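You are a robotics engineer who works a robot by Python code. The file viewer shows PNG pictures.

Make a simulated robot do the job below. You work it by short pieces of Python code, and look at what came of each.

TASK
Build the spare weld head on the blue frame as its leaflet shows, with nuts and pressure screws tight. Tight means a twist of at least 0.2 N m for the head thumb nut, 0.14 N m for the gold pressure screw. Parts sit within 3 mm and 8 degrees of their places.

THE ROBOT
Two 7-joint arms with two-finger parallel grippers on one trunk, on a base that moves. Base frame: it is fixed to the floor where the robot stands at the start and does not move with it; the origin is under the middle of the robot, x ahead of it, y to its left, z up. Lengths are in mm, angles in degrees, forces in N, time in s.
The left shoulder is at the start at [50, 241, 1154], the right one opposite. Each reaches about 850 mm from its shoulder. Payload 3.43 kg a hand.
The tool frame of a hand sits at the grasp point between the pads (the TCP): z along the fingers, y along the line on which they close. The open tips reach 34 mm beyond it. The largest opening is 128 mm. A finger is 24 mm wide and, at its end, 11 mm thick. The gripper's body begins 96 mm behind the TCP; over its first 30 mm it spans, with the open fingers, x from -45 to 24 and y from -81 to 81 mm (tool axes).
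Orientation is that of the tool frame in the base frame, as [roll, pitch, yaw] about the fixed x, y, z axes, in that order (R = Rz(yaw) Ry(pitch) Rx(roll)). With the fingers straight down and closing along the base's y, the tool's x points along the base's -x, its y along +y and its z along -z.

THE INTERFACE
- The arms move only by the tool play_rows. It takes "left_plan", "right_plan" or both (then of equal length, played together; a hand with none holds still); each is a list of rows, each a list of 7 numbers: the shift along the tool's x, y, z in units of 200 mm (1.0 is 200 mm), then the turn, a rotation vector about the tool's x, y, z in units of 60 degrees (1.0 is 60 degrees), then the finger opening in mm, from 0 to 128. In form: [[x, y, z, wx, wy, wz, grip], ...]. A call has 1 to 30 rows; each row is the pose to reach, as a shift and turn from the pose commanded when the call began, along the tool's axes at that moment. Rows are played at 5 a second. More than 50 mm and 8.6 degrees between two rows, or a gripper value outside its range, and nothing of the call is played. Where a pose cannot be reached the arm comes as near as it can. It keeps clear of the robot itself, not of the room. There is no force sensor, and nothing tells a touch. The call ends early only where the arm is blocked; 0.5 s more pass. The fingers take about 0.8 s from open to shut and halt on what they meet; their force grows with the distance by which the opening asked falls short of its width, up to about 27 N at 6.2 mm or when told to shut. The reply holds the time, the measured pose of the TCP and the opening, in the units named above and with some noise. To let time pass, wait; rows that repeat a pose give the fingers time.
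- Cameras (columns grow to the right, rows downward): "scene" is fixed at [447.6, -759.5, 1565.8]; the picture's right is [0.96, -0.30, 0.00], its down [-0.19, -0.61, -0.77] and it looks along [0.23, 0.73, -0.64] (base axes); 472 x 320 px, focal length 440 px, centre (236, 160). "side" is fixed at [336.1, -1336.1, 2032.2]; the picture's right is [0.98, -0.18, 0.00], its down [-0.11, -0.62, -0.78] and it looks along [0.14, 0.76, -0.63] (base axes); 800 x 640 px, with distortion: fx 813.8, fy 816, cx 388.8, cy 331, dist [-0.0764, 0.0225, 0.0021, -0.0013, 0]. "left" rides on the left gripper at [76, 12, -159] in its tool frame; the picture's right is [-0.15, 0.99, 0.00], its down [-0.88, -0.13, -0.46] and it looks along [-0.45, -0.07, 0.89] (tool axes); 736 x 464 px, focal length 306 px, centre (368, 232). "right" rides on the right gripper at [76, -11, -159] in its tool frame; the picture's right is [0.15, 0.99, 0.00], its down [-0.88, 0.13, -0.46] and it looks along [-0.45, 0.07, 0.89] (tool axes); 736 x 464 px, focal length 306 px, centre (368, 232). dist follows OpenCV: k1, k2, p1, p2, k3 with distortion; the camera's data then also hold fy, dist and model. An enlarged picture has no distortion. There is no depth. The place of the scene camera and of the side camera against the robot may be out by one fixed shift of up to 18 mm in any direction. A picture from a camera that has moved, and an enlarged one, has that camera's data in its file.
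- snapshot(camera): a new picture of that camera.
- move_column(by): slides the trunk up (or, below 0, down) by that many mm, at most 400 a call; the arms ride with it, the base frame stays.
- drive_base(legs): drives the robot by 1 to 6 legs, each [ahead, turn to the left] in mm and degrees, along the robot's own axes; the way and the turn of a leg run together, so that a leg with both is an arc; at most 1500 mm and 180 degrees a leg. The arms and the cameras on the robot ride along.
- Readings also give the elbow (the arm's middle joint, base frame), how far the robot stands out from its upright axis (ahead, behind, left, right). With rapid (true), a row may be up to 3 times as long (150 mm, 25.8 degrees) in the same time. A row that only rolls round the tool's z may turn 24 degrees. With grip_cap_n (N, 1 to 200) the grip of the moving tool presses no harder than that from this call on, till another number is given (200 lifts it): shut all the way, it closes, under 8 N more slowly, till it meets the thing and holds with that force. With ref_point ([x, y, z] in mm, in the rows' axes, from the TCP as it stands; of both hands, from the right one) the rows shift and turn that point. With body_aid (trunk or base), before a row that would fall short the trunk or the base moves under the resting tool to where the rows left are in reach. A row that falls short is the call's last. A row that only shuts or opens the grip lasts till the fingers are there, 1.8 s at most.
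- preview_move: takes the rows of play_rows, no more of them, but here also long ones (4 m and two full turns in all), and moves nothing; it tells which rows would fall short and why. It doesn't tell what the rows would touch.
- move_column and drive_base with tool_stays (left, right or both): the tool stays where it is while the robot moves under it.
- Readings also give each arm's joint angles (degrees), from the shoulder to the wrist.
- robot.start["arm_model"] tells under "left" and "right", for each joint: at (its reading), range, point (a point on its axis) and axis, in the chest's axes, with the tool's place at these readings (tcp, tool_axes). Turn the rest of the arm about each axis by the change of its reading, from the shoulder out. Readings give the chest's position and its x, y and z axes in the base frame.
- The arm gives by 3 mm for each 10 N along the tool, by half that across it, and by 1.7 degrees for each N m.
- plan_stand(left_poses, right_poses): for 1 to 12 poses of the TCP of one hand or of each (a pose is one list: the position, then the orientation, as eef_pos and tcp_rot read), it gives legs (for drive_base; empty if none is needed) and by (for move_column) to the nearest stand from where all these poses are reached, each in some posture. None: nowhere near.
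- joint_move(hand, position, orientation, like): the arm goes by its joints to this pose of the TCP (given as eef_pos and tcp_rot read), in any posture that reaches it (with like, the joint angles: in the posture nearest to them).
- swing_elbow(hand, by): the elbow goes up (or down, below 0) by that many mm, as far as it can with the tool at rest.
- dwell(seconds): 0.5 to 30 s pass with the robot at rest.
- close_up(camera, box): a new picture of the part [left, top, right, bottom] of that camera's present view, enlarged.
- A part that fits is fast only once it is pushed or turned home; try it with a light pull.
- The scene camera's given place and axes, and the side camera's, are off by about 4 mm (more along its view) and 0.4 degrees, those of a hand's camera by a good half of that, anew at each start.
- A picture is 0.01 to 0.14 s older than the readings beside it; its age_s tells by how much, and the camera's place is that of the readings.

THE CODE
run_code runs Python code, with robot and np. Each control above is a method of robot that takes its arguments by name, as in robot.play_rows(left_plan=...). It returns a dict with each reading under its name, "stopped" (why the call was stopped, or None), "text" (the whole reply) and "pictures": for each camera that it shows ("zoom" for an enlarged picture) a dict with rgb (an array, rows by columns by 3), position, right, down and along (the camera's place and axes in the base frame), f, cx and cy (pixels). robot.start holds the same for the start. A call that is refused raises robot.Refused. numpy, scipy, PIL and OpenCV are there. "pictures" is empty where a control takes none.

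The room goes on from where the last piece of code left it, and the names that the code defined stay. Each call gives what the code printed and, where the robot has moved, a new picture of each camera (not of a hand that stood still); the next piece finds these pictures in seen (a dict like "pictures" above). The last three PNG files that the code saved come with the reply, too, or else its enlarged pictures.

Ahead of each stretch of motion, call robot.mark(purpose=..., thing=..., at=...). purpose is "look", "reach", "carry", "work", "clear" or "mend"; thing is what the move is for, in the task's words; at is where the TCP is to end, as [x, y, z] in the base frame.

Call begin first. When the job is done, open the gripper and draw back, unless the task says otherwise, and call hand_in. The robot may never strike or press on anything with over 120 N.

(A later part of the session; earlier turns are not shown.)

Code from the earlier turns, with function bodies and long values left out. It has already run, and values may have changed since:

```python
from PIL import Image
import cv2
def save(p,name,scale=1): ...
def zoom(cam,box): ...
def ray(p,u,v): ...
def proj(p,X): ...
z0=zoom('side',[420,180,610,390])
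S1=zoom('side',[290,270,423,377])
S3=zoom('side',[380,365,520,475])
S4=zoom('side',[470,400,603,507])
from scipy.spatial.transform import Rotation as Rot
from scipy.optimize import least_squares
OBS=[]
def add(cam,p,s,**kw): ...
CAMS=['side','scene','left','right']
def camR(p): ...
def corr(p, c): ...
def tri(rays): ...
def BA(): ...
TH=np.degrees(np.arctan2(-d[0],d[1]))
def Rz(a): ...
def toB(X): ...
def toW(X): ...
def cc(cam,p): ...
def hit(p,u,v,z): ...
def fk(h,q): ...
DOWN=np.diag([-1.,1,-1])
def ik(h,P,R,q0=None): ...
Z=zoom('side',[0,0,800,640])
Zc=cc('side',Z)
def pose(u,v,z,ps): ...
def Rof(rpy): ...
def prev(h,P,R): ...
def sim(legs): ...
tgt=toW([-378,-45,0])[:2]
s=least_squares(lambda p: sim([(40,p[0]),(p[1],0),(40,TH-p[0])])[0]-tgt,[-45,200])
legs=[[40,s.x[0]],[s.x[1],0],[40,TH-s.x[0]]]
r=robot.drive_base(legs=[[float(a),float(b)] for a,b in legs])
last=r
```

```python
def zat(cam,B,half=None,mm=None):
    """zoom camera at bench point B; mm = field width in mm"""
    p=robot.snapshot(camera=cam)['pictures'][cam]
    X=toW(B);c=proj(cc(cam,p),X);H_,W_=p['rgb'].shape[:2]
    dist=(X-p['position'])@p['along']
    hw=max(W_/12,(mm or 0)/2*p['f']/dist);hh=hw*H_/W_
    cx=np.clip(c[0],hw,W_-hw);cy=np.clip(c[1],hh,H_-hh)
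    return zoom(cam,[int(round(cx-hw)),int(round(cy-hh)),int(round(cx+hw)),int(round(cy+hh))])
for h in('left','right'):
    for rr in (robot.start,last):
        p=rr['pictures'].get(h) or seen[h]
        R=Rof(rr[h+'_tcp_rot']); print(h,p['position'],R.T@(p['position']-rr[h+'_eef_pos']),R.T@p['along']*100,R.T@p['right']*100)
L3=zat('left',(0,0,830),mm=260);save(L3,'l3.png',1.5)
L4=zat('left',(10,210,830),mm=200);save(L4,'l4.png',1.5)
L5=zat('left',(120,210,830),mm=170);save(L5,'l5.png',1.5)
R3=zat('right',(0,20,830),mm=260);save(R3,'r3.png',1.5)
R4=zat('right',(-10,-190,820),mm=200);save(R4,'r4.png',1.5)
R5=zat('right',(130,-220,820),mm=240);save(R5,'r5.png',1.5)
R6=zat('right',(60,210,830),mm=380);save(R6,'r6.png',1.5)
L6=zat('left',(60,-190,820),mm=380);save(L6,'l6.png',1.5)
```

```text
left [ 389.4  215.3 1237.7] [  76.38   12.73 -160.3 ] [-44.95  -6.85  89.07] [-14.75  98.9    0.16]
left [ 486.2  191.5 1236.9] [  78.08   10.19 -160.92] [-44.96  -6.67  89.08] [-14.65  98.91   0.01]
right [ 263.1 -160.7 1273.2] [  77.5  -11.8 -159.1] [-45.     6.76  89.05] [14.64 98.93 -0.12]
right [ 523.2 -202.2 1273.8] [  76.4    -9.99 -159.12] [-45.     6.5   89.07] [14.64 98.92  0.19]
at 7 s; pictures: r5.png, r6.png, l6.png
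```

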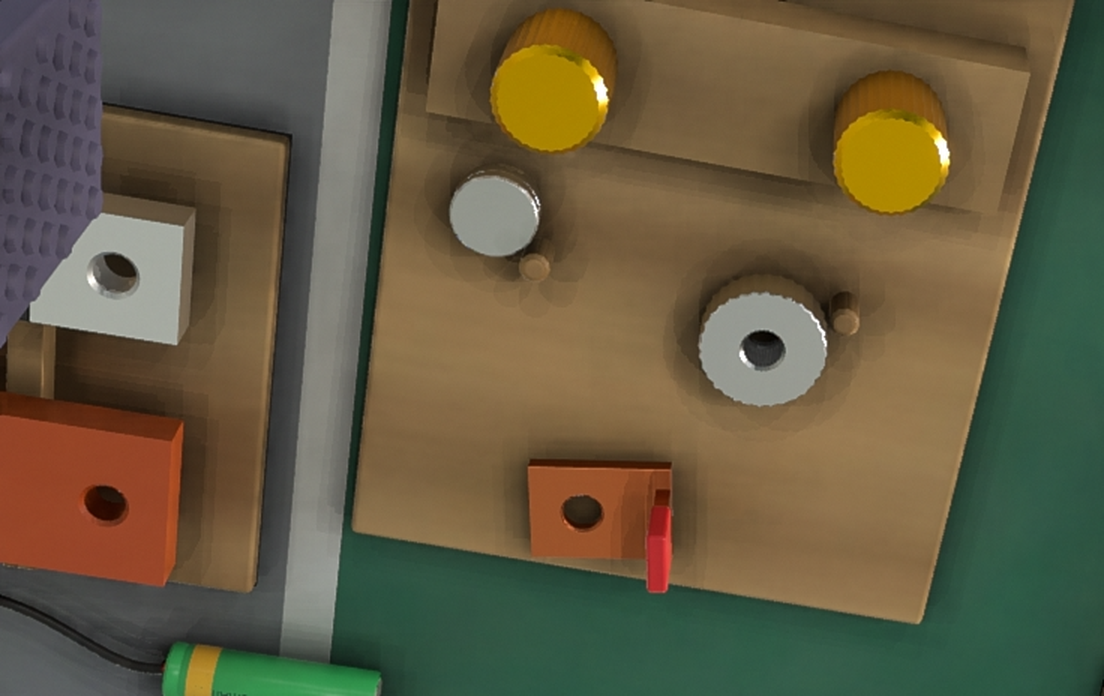

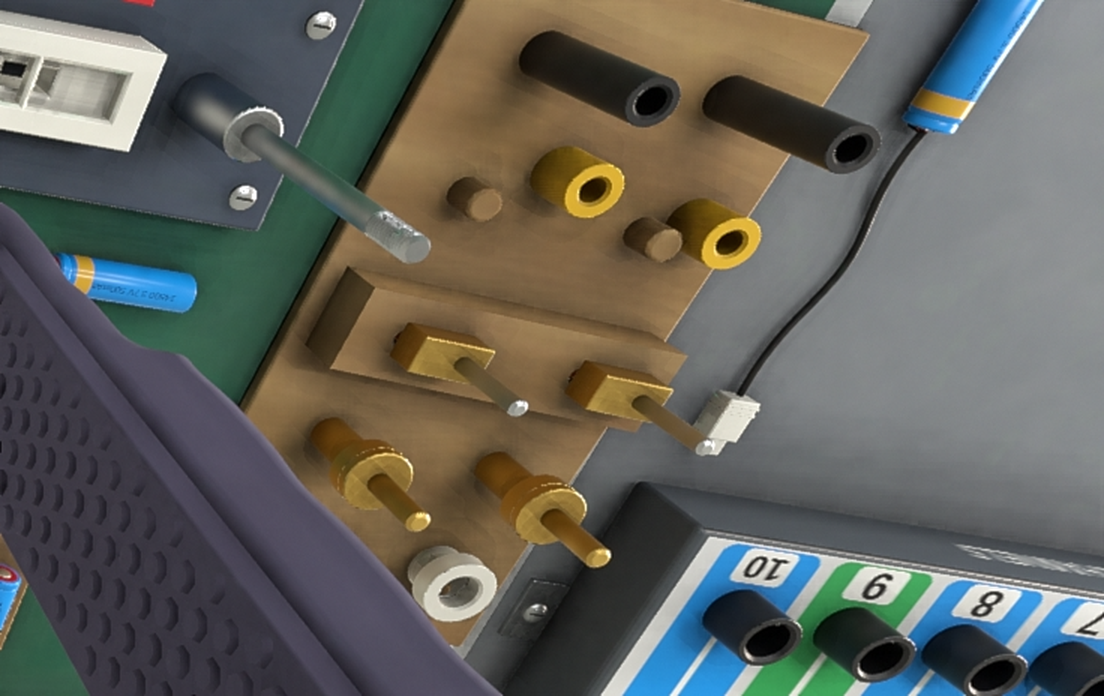

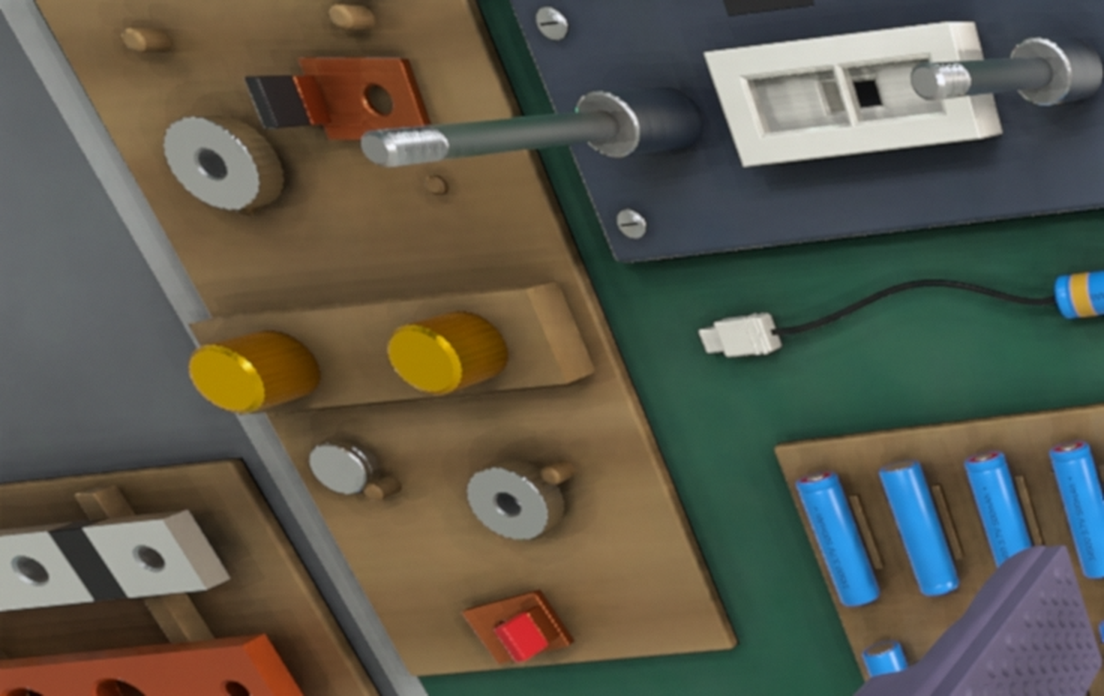

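View /workdir/runs/start0/l3.png

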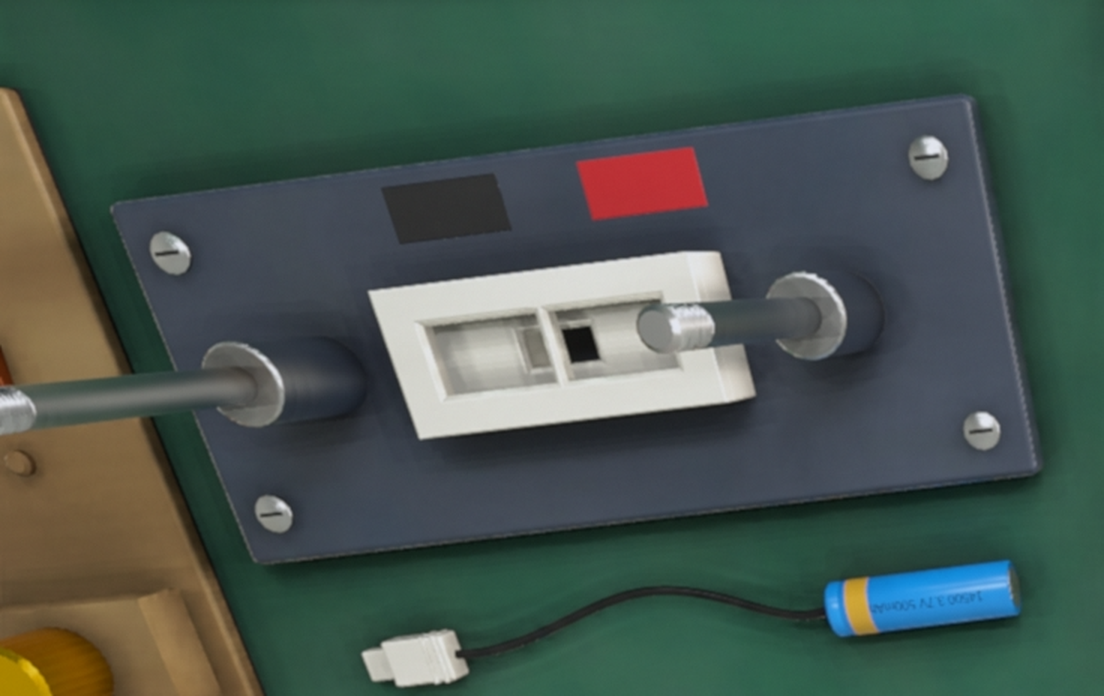

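View /workdir/runs/start0/l4.png

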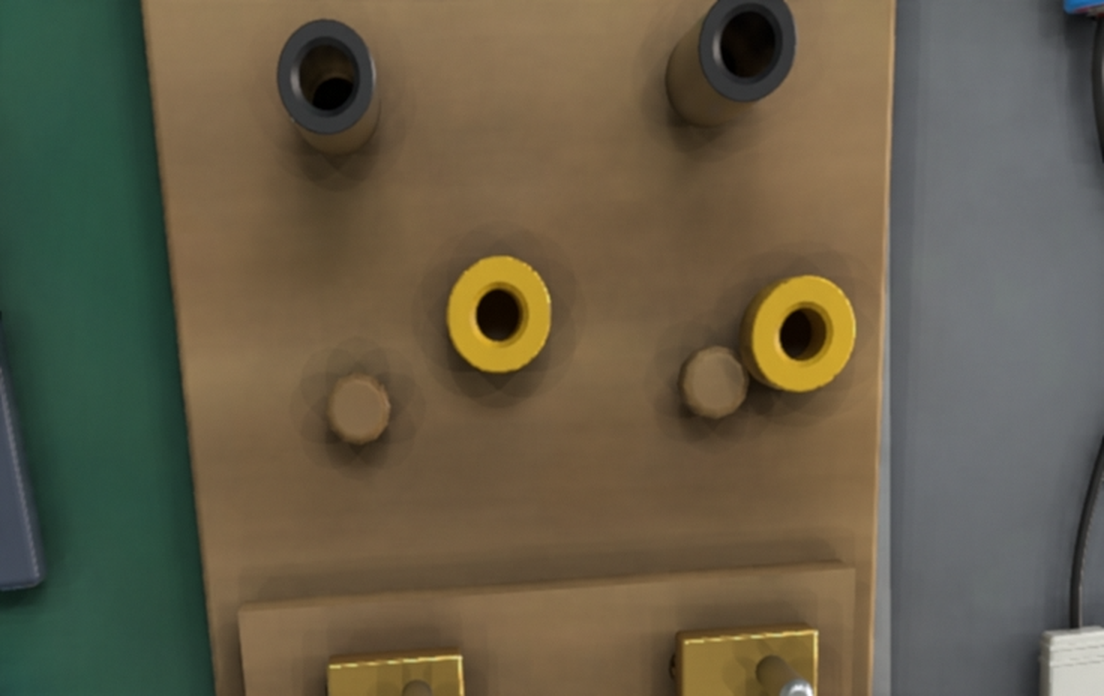

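View /workdir/runs/start0/l5.png

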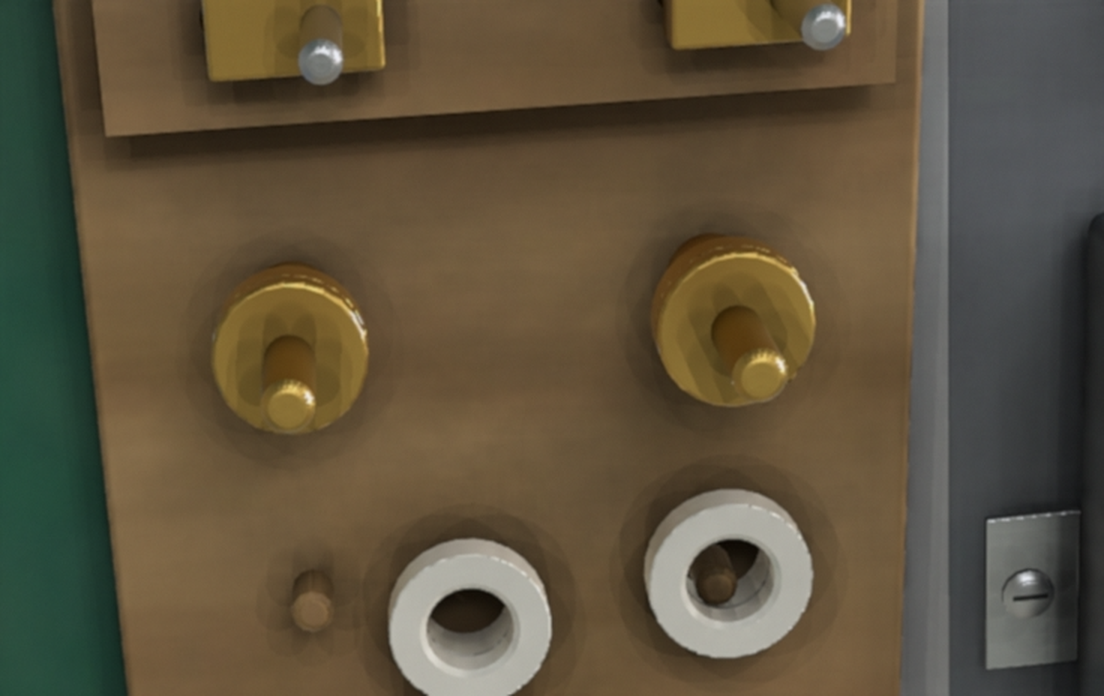

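View /workdir/runs/start0/r3.png

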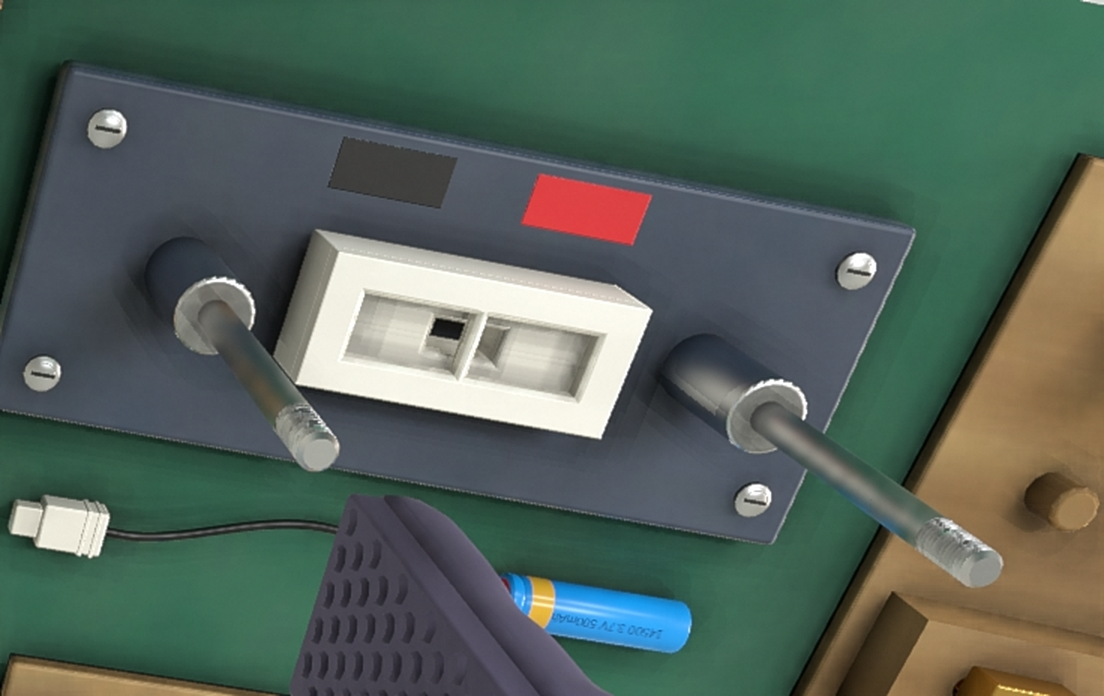

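View /workdir/runs/start0/r4.png

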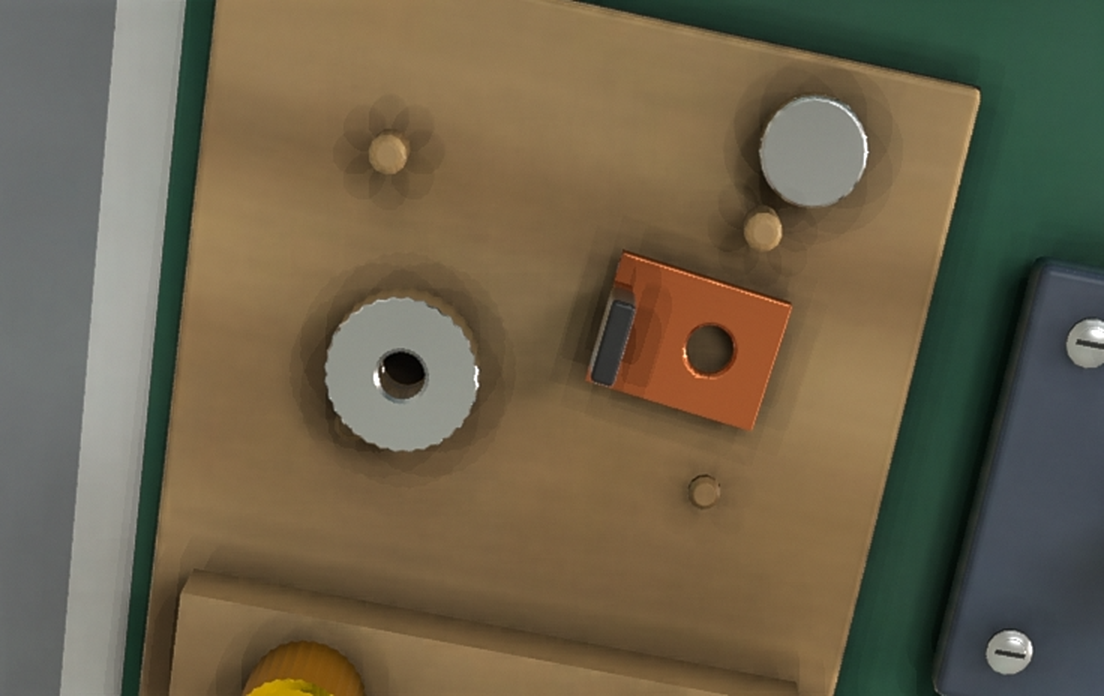

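```python
add('left',L3,1.5,sFL=(928,157),sBL=(982,430),sFR=(169,253),sBR=(273,513),rFL=(694,147),rBL=(708,206),rBR=(592,220),rFR=(576,161),kFL=(495,173),kBL=(511,231),kBR=(400,244),kFR=(382,187),
    wFR=(369,291),wBR=(420,439),PL=(656,328),qFR=(415,322),qBR=(444,400),qFL=(660,290),qBL=(684,370))
add('right',R3,1.5,sFL=(857,271),sBL=(753,500),sFR=(107,128),sBR=(42,373),rFL=(652,195),rBL=(634,245),rBR=(521,224),rFR=(540,174),kFL=(458,157),kBL=(441,208),kBR=(328,187),kFR=(345,137),
    wFR=(338,250),wBR=(297,385),wFL=(652,310),wBL=(601,438),PL=(983,568),PR=(318,452),qFR=(361,288),qBR=(340,362),qFL=(607,334),qBL=(579,403))
add('left',L4,1.5,slB=(326,76),slA=(748,43),spB=(499,314),spA=(803,333),pg1=(359,409),pg2=(713,382),eBFR=(329,657),eBFL=(462,649),eAFR=(682,633),eAFL=(818,626),riFR=(239,609),riFL=(854,568))
add('left',L5,1.5,elB=(321,61),elA=(824,26),plB=(290,407),plA=(761,376),buB=(470,625),buA=(729,579),pg3=(312,608),eBBR=(209,81),eBBL=(385,69),eABR=(672,49),riBR=(106,136),riBL=(895,82),pfB=(291,358),pfA=(738,329))
add('right',R4,1.5,capA=(813,152),nutA=(401,374),lugK=(709,350),pg4=(388,153),pg5=(763,230),pg6=(704,491),t2FL=(979,92),sFR=(1089,343),sBR=(1010,652),kc1=(623,252),kc2=(792,303),kc3=(752,430),ktA=(624,303),ktB=(603,384))
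add('right',R5,1.5,scB=(549,99),scA=(891,162),capB=(494,215),nutB=(762,349),lugR=(582,512),b1=(113,274),p1=(105,504),pg7=(534,267),pg8=(846,320),t2BL=(920,622),t2BR=(354,529),rc1=(529,466),rc2=(532,556),rc3=(671,469),rtA=(660,508),rtB=(657,590))
add('right',R6,1.5,slB=(653,100),slA=(853,147),spB=(594,190),spA=(731,241),pg1=(484,205),pg2=(662,244),elB=(518,408),elA=(707,447),plB=(419,521),plA=(599,558),buA=(459,592),PL=(417,249),sFL=(321,25),sBL=(243,197),
    eBFR=(427,337),eBFL=(494,351),eBBR=(406,370),eAFR=(604,376),eAFL=(672,391),eABR=(579,409),riFL=(686,354),riFR=(375,288),riBR=(330,371),t1FL=(867,36),pfB=(378,483),pfA=(551,521))
add('left',L6,1.5,PR=(375,147),PL=(924,80),nutA=(211,163),nutB=(507,504),scB=(225,377),scA=(424,358),capB=(336,468),lugK=(378,99),sFR=(551,22),sBR=(631,223),wFR=(704,52),wBR=(745,167),b1=(149,557),b2=(30,570),t2BL=(735,645),
    kc1=(299,57),kc2=(405,57),ktA=(251,78),ktB=(267,127),rtA=(504,637),rtB=(523,659))
add('side',S3,1,ktA=(174,313),ktB=(209,302),rtA=(603,146),rtB=(632,131),kc2=(126,304),kc3=(183,288),rc1=(651,236),rc2=(694,210),rc3=(590,198))
add('side',S1,1,pg1=(334,346),pg2=(258,256),pg3=(654,234),riFR=(441,346),riBR=(509,320),riFL=(305,183))
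def BA():
    vkey=lambda o:(o[1],)+tuple(np.round(o[2]['position'],1))
    names=sorted({o[0] for o in OBS if len({vkey(q) for q in OBS if q[0]==o[0]})>1})
    ob=[o for o in OBS if o[0] in names]
    views=sorted({vkey(o) for o in ob}); nv=len(views)
    X0=np.array([tri([(o[2]['position'],ray(o[2],o[3],o[4])) for o in ob if o[0]==n]) for n in names])
    idx=np.array([names.index(o[0]) for o in ob]); ci=np.array([CAMS.index(o[1]) for o in ob]); vi=np.array([views.index(vkey(o)) for o in ob])
    Rs=np.array([camR(o[2]) for o in ob]);Ps=np.array([o[2]['position'] for o in ob])
    fs=np.array([o[2]['f'] for o in ob]);uv=np.array([[o[3]-o[2]['cx'],o[4]-o[2]['cy']] for o in ob])
    vs=np.array([[.01]*3+[.001]*3 if v[0] in('side','scene') else [.7]*3+[.08]*3 for v in views])
    def res(x):
        C=x[:24].reshape(4,6);sh=x[24:27];V=x[27:27+6*nv].reshape(-1,6);X=x[27+6*nv:].reshape(-1,3)
        T=C[ci]+V[vi]
        P=Ps+np.einsum('nij,nj->ni',Rs,T[:,:3])+(ci<2)[:,None]*sh
        R=Rs@Rot.from_rotvec(np.radians(T[:,3:])).as_matrix()
        d=np.einsum('nji,nj->ni',R,X[idx]-P)
        e=(fs[:,None]*d[:,:2]/d[:,2:]-uv)/0.6
        sig=np.array([[3,3,5,.3,.3,.3]]*2+[[1.5,1.5,2,.17,.17,.17]]*2)
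        return np.concatenate([e.ravel(),(C/sig).ravel(),sh/9,(V/vs).ravel()])
    s=least_squares(res,np.concatenate([np.zeros(27+6*nv),X0.ravel()]),loss='soft_l1',f_scale=2,x_scale='jac')
    e=res(s.x)[:2*len(ob)].reshape(-1,2)*.6
    return dict(zip(names,s.x[27+6*nv:].reshape(-1,3))),s.x[:24].reshape(4,6),s.x[24:27],dict(zip(views,s.x[27:27+6*nv].reshape(-1,6))),[(o[0],o[1],ee) for o,ee in zip(ob,e)]
PT,CC,SH,VV,E=BA()
print(CC,SH,np.sqrt(np.mean([e[2]**2 for e in E])));print(*VV.items(),sep='\n')
print([e for e in E if np.abs(e[2]).max()>1.6])
ctr=(PT['sFL']+PT['sBL']+PT['sFR']+PT['sBR'])/4
d=(PT['sFL']+PT['sBL']-PT['sFR']-PT['sBR']); TH=np.degrees(np.arctan2(-d[0],d[1])); print(ctr,TH)
O=np.array([ctr[0],ctr[1],0.]); RB=Rz(TH)
PB={k:toB(v) for k,v in PT.items()}
for k,v in PB.items(): print(k,v.round(1),end='; ')
```

```text
[[-0.93 -2.29 -2.62 -0.08 -0.11 -0.07]
 [ 0.62  0.95  2.5  -0.33  0.08 -0.21]
 [ 0.46 -0.66 -2.9  -0.09  0.05  0.  ]
 [-0.27 -0.1   2.55  0.05  0.19  0.15]] [-1.69  6.6   9.87] 0.9834187996320484
(('left', np.float64(389.4), np.float64(215.3), np.float64(1237.7)), array([ 0.22, -0.21, -0.29,  0.03,  0.02,  0.01]))
(('left', np.float64(486.2), np.float64(191.5), np.float64(1236.9)), array([-0.12,  0.07, -0.01, -0.05, -0.01, -0.01]))
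(('right', np.float64(263.1), np.float64(-160.7), np.float64(1273.2)), array([ 0.02,  0.51,  0.24, -0.06, -0.  ,  0.02]))
(('right', np.float64(523.2), np.float64(-202.2), np.float64(1273.8)), array([-0.08, -0.54,  0.03,  0.08,  0.04,  0.01]))
(('scene', np.float64(447.6), np.float64(-759.5), np.float64(1565.8)), array([ 0.,  0.,  0., -0.,  0., -0.]))
(('side', np.float64(336.1), np.float64(-1336.1), np.float64(2032.2)), array([-0., -0., -0., -0., -0., -0.]))
[('t2FL', 'right', array([-0.38,  2.25])), ('buA', 'left', array([0.06, 1.65])), ('t1BL', 'left', array([-0.41, -2.11])), ('t2FL', 'side', array([-5.12,  1.3 ])), ('rtA', 'right', array([ 0.96, 18.01])), ('eBFR', 'right', array([ 0.57, -2.12])), ('eBFL', 'right', array([ 0.53, -1.63])), ('eAFR', 'right', array([ 0.63, -2.8 ])), ('eAFL', 'right', array([ 0.58, -1.95])), ('riBR', 'right', array([-0.61, -1.87])), ('pfA', 'right', array([ 0.5, -1.8])), ('rtA', 'left', array([-0.9 , -7.24])), ('ktB', 'side', array([ 0.29, -1.88])), ('kc2', 'side', array([-0.85,  3.12])), ('riBR', 'side', array([ 1.66, -1.72]))]
[549.26  16.39 812.73] 21.444549049755686
PL [ -0.1  66.1 934.1]; PR [ -0.  -66.2 934.7]; b1 [ 123.8 -313.3  824.8]; b2 [ 123.8 -360.6  825.1]; b3 [ 123.5 -398.9  825.5]; b4 [ 123.3 -446.1  825.4]; buA [164.8 236.2 821.8]; buB [168.5 192.6 821.8]; capA [ -53.3 -150.5  812.7]; capB [ 100.9 -236.9  813.1]; eABR [ 77.  229.7 831.6]; eAFL [ 63.5 256.3 832.9]; eAFR [ 62.1 230.3 832.3]; eBBR [ 73.7 161.2 833.9]; eBFL [ 60.4 188.  832.8]; eBFR [ 59.  162.3 833.4]; elA [ 70.2 246.9 864.2]; elB [ 67.4 178.6 864.2]; kBL [-26.1 -10.3 811.4]; kBR [-26.2 -37.9 811.5]; kFL [-37.9 -10.1 811.2]; kFR [-37.9 -37.8 811.3]; kc1 [ -29.6 -180.6  809.4]; kc2 [ -26.  -148.1  808.7]; kc3 [  -2.  -150.8  808.4]; ktA [ -24.6 -179.4  831.5];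 ktB [ -10.6 -180.9  832.3]; lugK [ -15.3 -161.7  809.3]; lugR [ 173.1 -208.9  809.1]; nutA [  -2.7 -216.8  819.8]; nutB [ 119.1 -175.3  819.6]; p1 [ 181.3 -313.1  824. ]; p2 [ 179.9 -361.4  826.3]; p3 [ 180.7 -398.8  824.9]; p4 [ 181.2 -445.4  824.1]; pfA [118.2 237.  838.4]; pfB [115.3 168.7 838.5]; pg1 [ 17.  172.8 815.4]; pg2 [ 19.5 240.3 815.2]; pg3 [164.6 166.4 816.4]; plA [118.1 237.  862.8]; plB [115.3 168.9 862.9]; qBL [  8.4  29.9 832.2]; qBR [  8.8 -29.3 832.4]; qFL [ -8.8  29.7 832.8]; qFR [ -8.6 -30.  831.9]; rBL [-26.1  38.3 811.2]; rBR [-26.2  10.  811.7]; rFL [-37.8  38.3 811.2]; rFR [-38.2  10.  811.6]; rc1 [ 162.9 -222.3  809.9]; rc2 [ 186.7 -218.8  809. ]; rc3 [ 159.3 -190.3  806.1]; riBR [ 82.2 143.7 822.1]; riFL [ 55.  265.2 822.2]; riFR [ 49.9 145.1 821. ]; rtA [ 162.9 -190.2  830.5]; rtB [ 177.3 -189.1  830.7]; sBL [ 30.1  93.3 812.3]; sBR [ 30.1 -93.2 813. ]; sFL [-30.1  93.3 812.5]; sFR [-30.1 -93.4 813.1]; scA [  61.4 -157.8  844.7]; scB [  60.3 -225.8  845.1]; shL [  0.1  66.1 846.7]; shR [ -0.1 -66.3 847.1]; slA [-30.7 243.  854.3]; slB [-33.4 174.6 854.5]; spA [ 12.9 256.3 822. ]; spB [  3.7 200.7 822.1]; t1BL [199.6 265.9 803.8]; t1BR [196.2 132.  801.8]; t1FL [-58.  278.  802.8]; t1FR [-64.  142.3 802.5]; t2BL [ 192.1 -125.5  803.5]; t2BR [ 191.2 -261.1  802.1]; t2FL [ -67.6 -122.8  805.3]; t2FR [ -69.4 -258.1  803.1]; wBL [ 16.2  38.6 831.4]; wBR [ 16.3 -37.8 832.8]; wFL [-16.1  37.9 832.6]; wFR [-16.1 -38.1 832.2];
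at 7 s; pictures: none, as the robot has not moved
```

```python
FL0=zoom('left',[180,170,303,248]);FL1=zoom('left',[430,160,553,238]);FR0=zoom('right',[190,160,313,238]);FR1=zoom('right',[430,190,553,268])
def sheet(ps,name,cols=2,scale=1):
    ims=[np.asarray(p['rgb'] if isinstance(p,dict) else p) for p in ps]
    while len(ims)%cols: ims.append(np.zeros_like(ims[0]))
    im=np.vstack([np.hstack(ims[i:i+cols]) for i in range(0,len(ims),cols)])
    save({'rgb':im},name,scale)
sheet([FL0,FL1,FR0,FR1],'a.png')
print([ (p['f'],p['cx'],p['cy']) for p in (FL0,FL1,FR0,FR1)])
```

```text
[(1819.2, 1120.5, 368.8), (1819.2, -366.7, 428.3), (1819.2, 1061.0, 428.3), (1819.2, -366.7, 249.8)]
at 7 s; pictures: a.png
```

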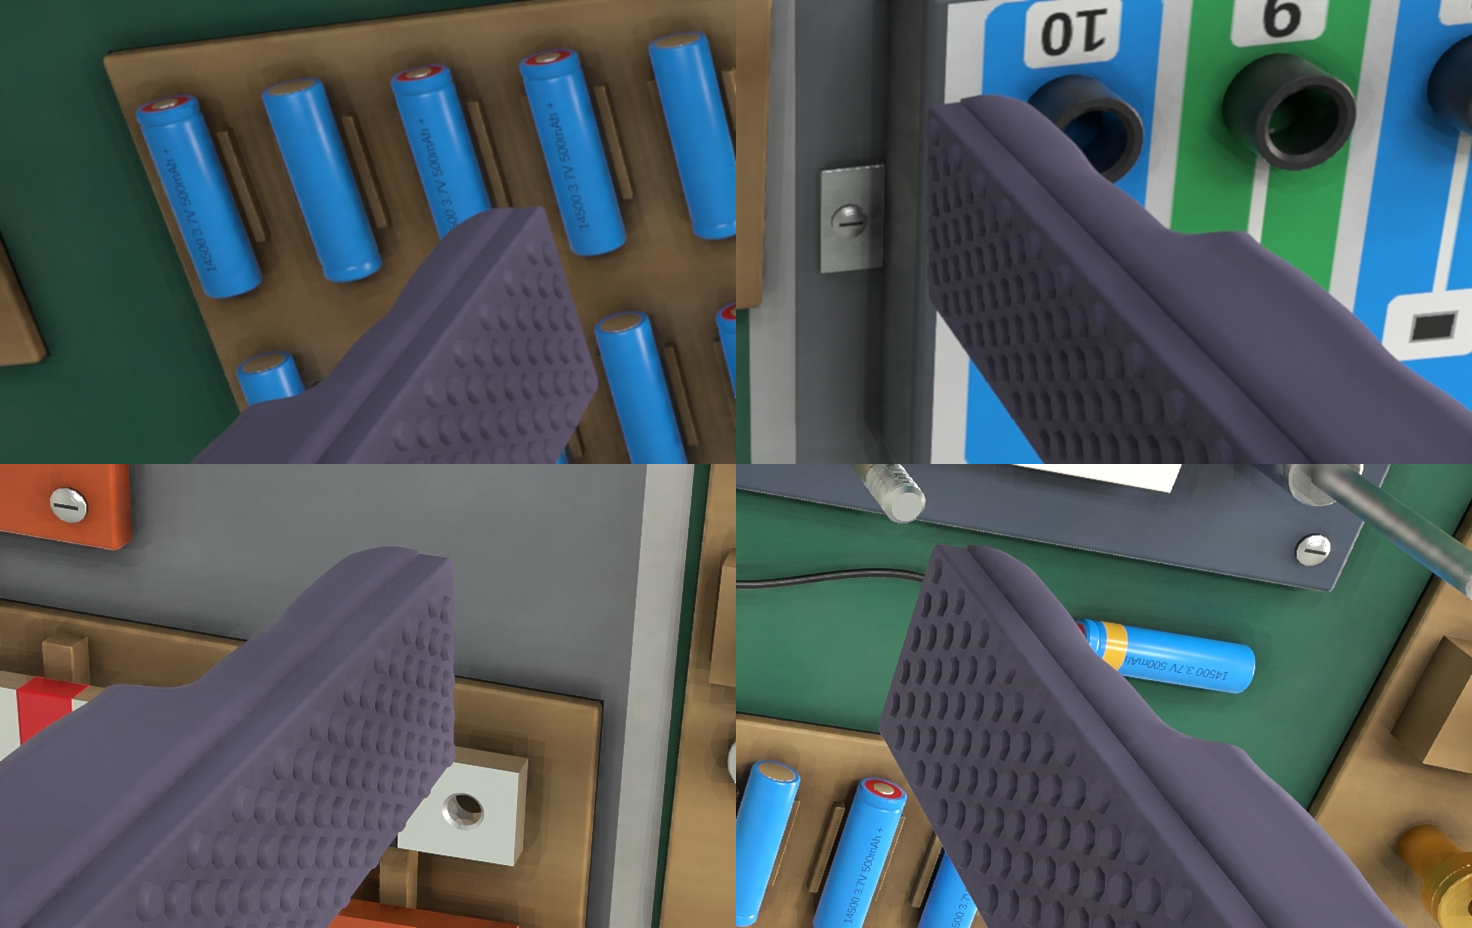

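```python
def nomR(s):
    al=np.array([-.4498,-.0668*s,.8906]);rt=np.array([-.1467*s,.9892,0]);al/=np.linalg.norm(al);rt-=al*(al@rt);rt/=np.linalg.norm(rt)
    return np.stack([rt,np.cross(al,rt),al],1)
MNT0={'left':(np.array([76,12,-159.]),nomR(1)),'right':(np.array([76,-11,-159.]),nomR(-1))}
def toolcam(h,p,M=None):
    t,R=(M or MNT)[h]; q=dict(p); q['position']=t; q['right'],q['down'],q['along']=R.T; return q
MNT={h:(MNT0[h][0]+MNT0[h][1]@CC[CAMS.index(h)][:3], MNT0[h][1]@Rot.from_rotvec(np.radians(CC[CAMS.index(h)][3:])).as_matrix()) for h in MNT0}
for M in (MNT0,MNT):
  for h,p,pts in [('left',FL0,[(543,208),(598,385)]),('left',FL1,[(194,110),(195,298)]),('right',FR0,[(452,96),(455,293)]),('right',FR1,[(198,83),(144,261)])]:
    print(h,[hit(toolcam(h,p,M),u,v,34) for u,v in pts])
  print(M['left'][0],M['right'][0])
```

```text
left [array([  8.54, -64.57,  34.  ]), array([-14.46, -64.65,  34.  ])]
left [array([ 8.19, 63.91, 34.  ]), array([-14.31,  63.84,  34.  ])]
right [array([  9.  , -68.12,  34.  ]), array([-14.43, -67.87,  34.  ])]
right [array([ 9.03, 63.91, 34.  ]), array([-14.01,  64.06,  34.  ])]
[  76.   12. -159.] [  76.  -11. -159.]
left [array([  9.19, -64.61,  34.  ]), array([-14.1, -64.7,  34. ])]
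left [array([ 8.86, 65.44, 34.  ]), array([-13.94,  65.39,  34.  ])]
right [array([  9.13, -66.76,  34.  ]), array([-13.97, -66.52,  34.  ])]
right [array([ 8.88, 63.68, 34.  ]), array([-13.9,  63.8,  34. ])]
[  77.82   12.73 -161.28] [  74.9   -11.11 -156.69]
at 7 s; pictures: none, as the robot has not moved
```

```python
s4=cc('side',S4);print('sign foot',toB(hit(s4,583,108,803)))
z0c=cc('side',z0);print('leaflet foot',toB(hit(z0c,441,629,800)),toB(hit(z0c,123,341,800)))
bb=zoom('scene',[215,20,395,200])
sc0=cc('scene',robot.start['pictures']['scene']);Zc=cc('side',Z)
print('leaflet top',toB(tri([(z0c['position'],ray(z0c,286,21)),(sc0['position'],ray(sc0,259,26))])),toB(tri([(z0c['position'],ray(z0c,650,275)),(sc0['position'],ray(sc0,382,85))])))
print('sign top',toB(tri([(Zc['position'],ray(Zc,633,301)),(sc0['position'],ray(sc0,435,110))])))
TIP=34.
def RofPsi(ps): return Rz(TH+ps)@DOWN
# command estimate: bench pose of TCP, tracked exactly by dead reckoning
CMD={};LOG={'left':[],'right':[]}
for h in('left','right'):
    R=Rof(last[h+'_tcp_rot']);P=np.array(last[h+'_eef_pos'])
    p=seen[h];Rc=camR(p)@MNT0[h][1].T;Pc=p['position']-Rc@MNT0[h][0]
    f_,Rf,_=fk(h,last[h+'_joint angles']);Rch=np.array(last['chest axes']).T
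    print(h,toB(P),toB(Pc),toB(Rch@f_+last['chest position']))
    for M in (R,Rc,Rch@Rf): print(np.degrees(Rot.from_matrix(RB.T@M@DOWN.T).as_rotvec()))
```

```text
sign foot [ 278.43 -331.11  803.  ]
leaflet foot [ 273.56 -208.56  800.  ] [272.38 212.18 800.  ]
leaflet top [ 429.46  222.85 1055.66] [ 424.02 -206.91 1062.66]
sign top [ 406.9  -345.75 1078.47]
left [  83.75  178.65 1076.  ] [  81.7   176.78 1077.9 ] [  82.79  178.75 1076.26]
[-0.1  -0.    2.26]
[-0.1   0.02  2.27]
[ 0.02 -0.04  2.29]
right [ -28.21 -180.8  1114.7 ] [ -28.62 -180.14 1114.81] [ -28.42 -179.65 1113.31]
[0.1  0.   2.16]
[-0.01 -0.01  2.14]
[0.05 0.05 2.09]
at 7 s; pictures: 067_zoom.png
```

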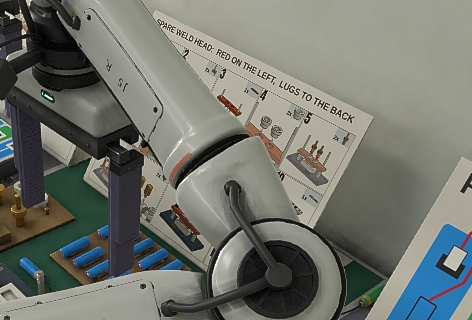

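```python
# state per hand: [u,v,z_of_fingertips,psi,grip]; TILT: small world tilt (rotvec deg, bench axes)
ST={'left':np.array([82.7,178.1,1076.8-TIP,2.24,128.]),'right':np.array([-28.4,-180.2,1114.2-TIP,2.15,128.])}
TILT={'left':np.zeros(3),'right':np.zeros(3)}
def TB(s,tilt=None):
    R=Rz(s[3])@DOWN
    if tilt is not None: R=Rot.from_rotvec(np.radians(tilt)).as_matrix()@R
    return np.array(s[:3])-R[:,2]*TIP,R
def traj(s0,wps,win=1.6):
    # wps: (u,v,z,psi,grip,speed mm/row[,min rows]); None keeps the value
    ts=[0];ss=[np.array(s0,float)]
    for w in wps:
        s=np.array([ss[-1][i] if w[i] is None else w[i] for i in range(5)],float)
        sp=w[5] if len(w)>5 else 40
        dist=np.linalg.norm(s[:3]-ss[-1][:3])
        T=max(dist/sp,abs(s[3]-ss[-1][3])/8.4,w[6] if len(w)>6 else 0,1e-3)
        ts.append(ts[-1]+T);ss.append(s)
    ts=np.array(ts);ss=np.array(ss);n=int(np.ceil(ts[-1]+win-1e-6));k=(ts[-1]+win)/n
    out=[]
    for i in range(1,n+1):
        tt=i*k-np.linspace(0,win,21)
        out.append([np.interp(tt,ts,ss[:,j]).mean() for j in range(5)])
    out=np.array(out);out[-1]=ss[-1]
    return out
def rows_of(h,s0,tr,t0=None,t1=None):
    P0,R0=TB(s0,t0);rows=[]
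    for i,s in enumerate(tr):
        t=None if t0 is None else t0+(t1-t0)*(i+1)/len(tr)
        P,R=TB(s,t)
        rv=np.degrees(Rot.from_matrix(R0.T@R).as_rotvec())
        want=-(s[3]-s0[3])
        if abs(rv[2]-want)>90: rv=rv*(1-360/np.linalg.norm(rv))
        if abs(rv[2]-want)>90: rv=np.array([0,0,want])
        rows.append([float(a) for a in list(R0.T@(P-P0)/200)+list(rv/60)+[np.clip(s[4],0,128)]])
    return rows
def report(r,hs):
    for h in hs:
        R=RB.T@Rof(r[h+'_tcp_rot']);P=toB(r[h+'_eef_pos'])
        Pc,Rc=TB(ST[h],TILT[h]);e=(P+R[:,2]*TIP)-ST[h][:3];er=np.degrees(Rot.from_matrix(R@Rc.T).as_rotvec())
        LOG[h].append((r['time'],ST[h].copy(),e,er))
        print(h,'cmd',ST[h].round(1),'err',e.round(1),er.round(2),'w',r[h+'_gripper_width'],'j',np.round(r[h+'_joint angles']).astype(int))
    print('t',r['time'],'stopped',r['stopped'],'chest',toB(r['chest position']).round(1))
def play(trs,tilt=None,**kw):
    global last
    n=max(len(t) for t in trs.values())
    trs={h:np.vstack([t]+[t[-1:]]*(n-len(t))) for h,t in trs.items()}
    nch=int(np.ceil(n/30));sz=int(np.ceil(n/nch))
    for i in range(0,n,sz):
        args={}
        for h,t in trs.items():
            t1=np.array(tilt[h],float) if tilt and h in tilt else TILT[h]
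            args[h+'_plan']=rows_of(h,ST[h],t[i:i+sz],TILT[h],t1)
        r=robot.play_rows(**args,**kw);last=r
        for h,t in trs.items():
            ST[h]=t[i:i+sz][-1].copy()
            if tilt and h in tilt: TILT[h]=np.array(tilt[h],float)
        if r['stopped'] or 'short' in r['text']:
            print(r['text']);report(r,trs);raise RuntimeError('stopped')
    report(r,trs);return r
def move(L=None,R=None,win=1.6,**kw):
    trs={h:traj(ST[h],w,win) for h,w in(('left',L),('right',R)) if w}
    return play(trs,**kw)
def mark(purpose,thing,B): robot.mark(purpose=purpose,thing=thing,at=[round(float(a),1) for a in toW([B[0],B[1],B[2]+TIP])])
N=None
mark('reach','first electrode',(67,175,828))
move(L=[(67,173,900,87.4,36,30),(67,173,875,N,N,15)],R=[(181,-379,960,-90,70,40)])
print(last['text'])
```

```text
left cmd [ 67.  173.  875.   87.4  36. ] err [ 1.6 -0.4  0.1] [-0.11 -0.2  -0.04] w 35.7 j [ 91  46 -94 105  90 -87 145]
right cmd [ 181. -379.  960.  -90.   70.] err [0.1 0.4 1.9] [ 0.2   0.1  -0.14] w 69.9 j [101  49 -94  74 -84  96 -63]
t 10.6 stopped None chest [-375.6  -44.4 1155.1]
time: 10.6
left_eef_pos: [549.9, 202.1, 909.1]
left_tcp_rot: [-179.8, -0.1, -71.2]
left_gripper_width: 35.7
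left_joint angles: [91.3, 45.6, -93.6, 105.4, 90.0, -87.0, 144.9]
left_elbow: [293.7, 360.3, 1161.1]
right_eef_pos: [856.4, -269.9, 995.9]
right_tcp_rot: [-179.9, -0.2, 111.3]
right_gripper_width: 69.9
right_joint angles: [101.2, 49.4, -94.2, 73.9, -83.9, 96.0, -63.0]
right_elbow: [645.3, -482.2, 1194.3]
left joints allow a turn about the tool's z of: [310.0, -20.0]
right joints allow a turn about the tool's z of: [230.0, -110.0]
trunk travel left (down, up): [-325.0, 76.0]
robot x, y, heading: [215.0, -160.0, 24.0]
stands out: [608.0, 280.0, 511.0, 524.0]
chest position: [215.9, -162.3, 1155.1]
chest axes: [[0.916, 0.4012, 0.0], [-0.4012, 0.916, 0.0], [0.0, 0.0, 1.0]]
at 11 s; pictures: scene, right, left, side
```

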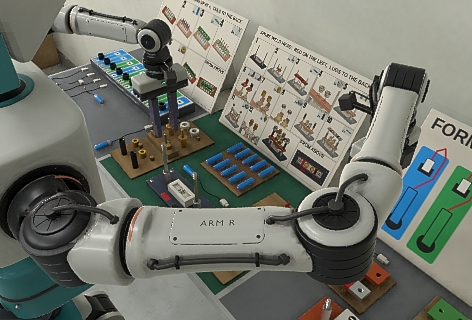

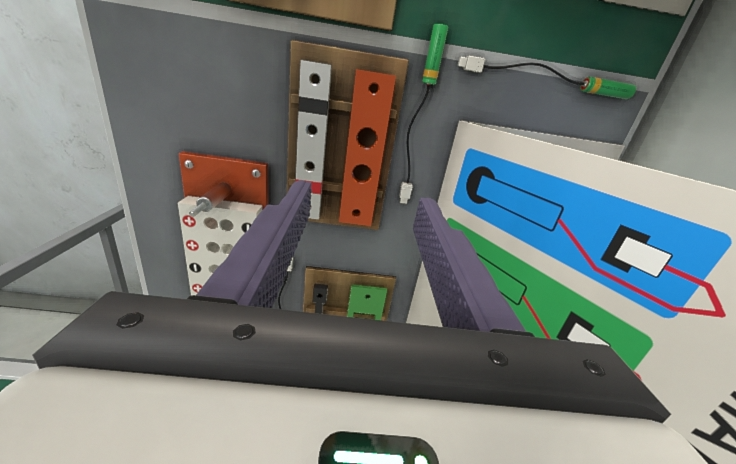

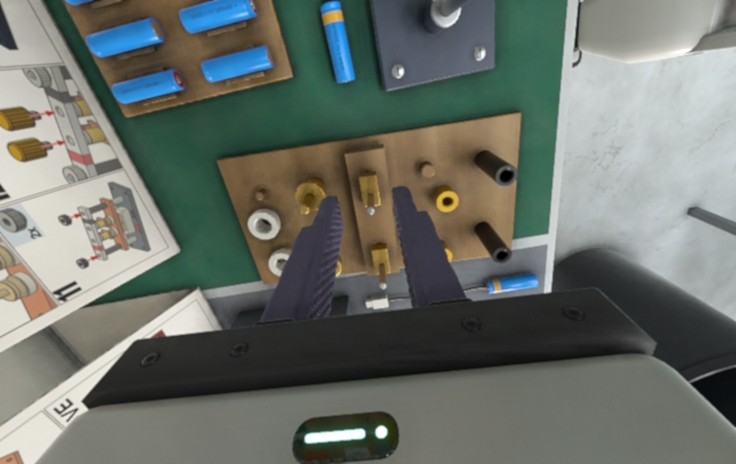

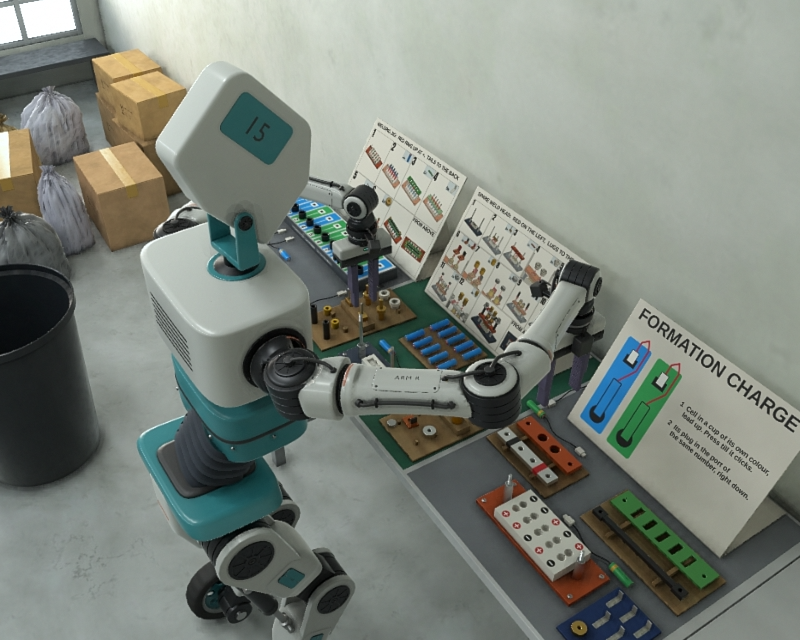

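```python
G={'left':np.zeros(6),'right':np.zeros(6)}   # real = cmd + G (shift mm, rot deg about the tips)
def bcam(h,p,s=None,g=None):
    s=ST[h] if s is None else s; g=G[h] if g is None else g
    P,R=TB(s,TILT[h]); Rg=Rot.from_rotvec(np.radians(g[3:])).as_matrix()
    P=s[:3]+g[:3]+Rg@(P-s[:3]);R=Rg@R
    t,Rm=MNT[h];q=dict(p);q['position']=P+R@t;q['right'],q['down'],q['along']=(R@Rm).T;q['raw']=p;q['st']=s.copy();q['h']=h;q['tilt']=TILT[h].copy()
    return q
def hz(h,B,mm=0):
    base=bcam(h,dict(f=305.8,cx=368,cy=232));c=proj(base,B);dist=(np.array(B)-base['position'])@base['along']
    hw=max(62,mm/2*305.8/dist);hh=hw*464/736
    cx=np.clip(c[0],hw,736-hw);cy=np.clip(c[1],hh,464-hh)
    return bcam(h,zoom(h,[int(round(cx-hw)),int(round(cy-hh)),int(round(cx+hw)),int(round(cy+hh))]))
def fz(cam,B,mm=0):
    p=zat(cam,B,mm=mm);q=cc(cam,p);q['raw']=p
    q['position']=toB(q['position'])
    for k in('right','down','along'): q[k]=q[k]@RB
    return q
def circ(c,r,n=48):
    a=np.linspace(0,2*np.pi,n+1);return np.array(c,float)+np.stack([r*np.cos(a),r*np.sin(a),0*a],1)
def rect(c,du,dv,yaw=0):
    return np.array(c,float)+np.array([[-1,-1,0],[1,-1,0],[1,1,0],[-1,1,0],[-1,-1,0]])*[du/2,dv/2,0]@Rz(yaw).T
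def draw(p,curves=(),pts=(),scale=1.5,name=None,col=(0,255,255)):
    im=cv2.resize(np.ascontiguousarray(p['rgb']),None,fx=scale,fy=scale,interpolation=cv2.INTER_CUBIC)
    for c in curves:
        uv=(proj(p,c)*scale-0.5); cv2.polylines(im,[np.round(uv*16).astype(np.int32)],False,col,1,cv2.LINE_AA,4)
    for x in pts:
        u,v=np.round((proj(p,x)*scale-.5)*16).astype(int)
        cv2.line(im,(u-80,v),(u+80,v),(255,0,255),1,cv2.LINE_AA,4);cv2.line(im,(u,v-80),(u,v+80),(255,0,255),1,cv2.LINE_AA,4)
    if name: Image.fromarray(im).save(name)
    return im
def fingers(h,w=None,xo=-2.5):
    s=ST[h]+np.r_[G[h][:3],G[h][5],0];w=s[4] if w is None else w;R=Rz(s[3])@DOWN
    return [np.array([[xo+11.5,sg*(w/2+1.1),-25],[xo+11.5,sg*(w/2+1.1),0],[xo-11.5,sg*(w/2+1.1),0],[xo-11.5,sg*(w/2+1.1),-25]])@R.T+s[:3] for sg in(1,-1)]
A1=hz('left',(67,175,845));draw(A1,fingers('left'),[PB[k] for k in('elB','eBFR','eBFL','eBBR','plB','pg1')],name='a.png')
A2=hz('left',(70,190,830),mm=300);draw(A2,(),[v for k,v in PB.items()],name='b.png')
A3=hz('right',(150,-379,825),mm=300);draw(A3,fingers('right'),[v for k,v in PB.items()],name='c.png')
```

```text
at 11 s; pictures: a.png, b.png, c.png
```

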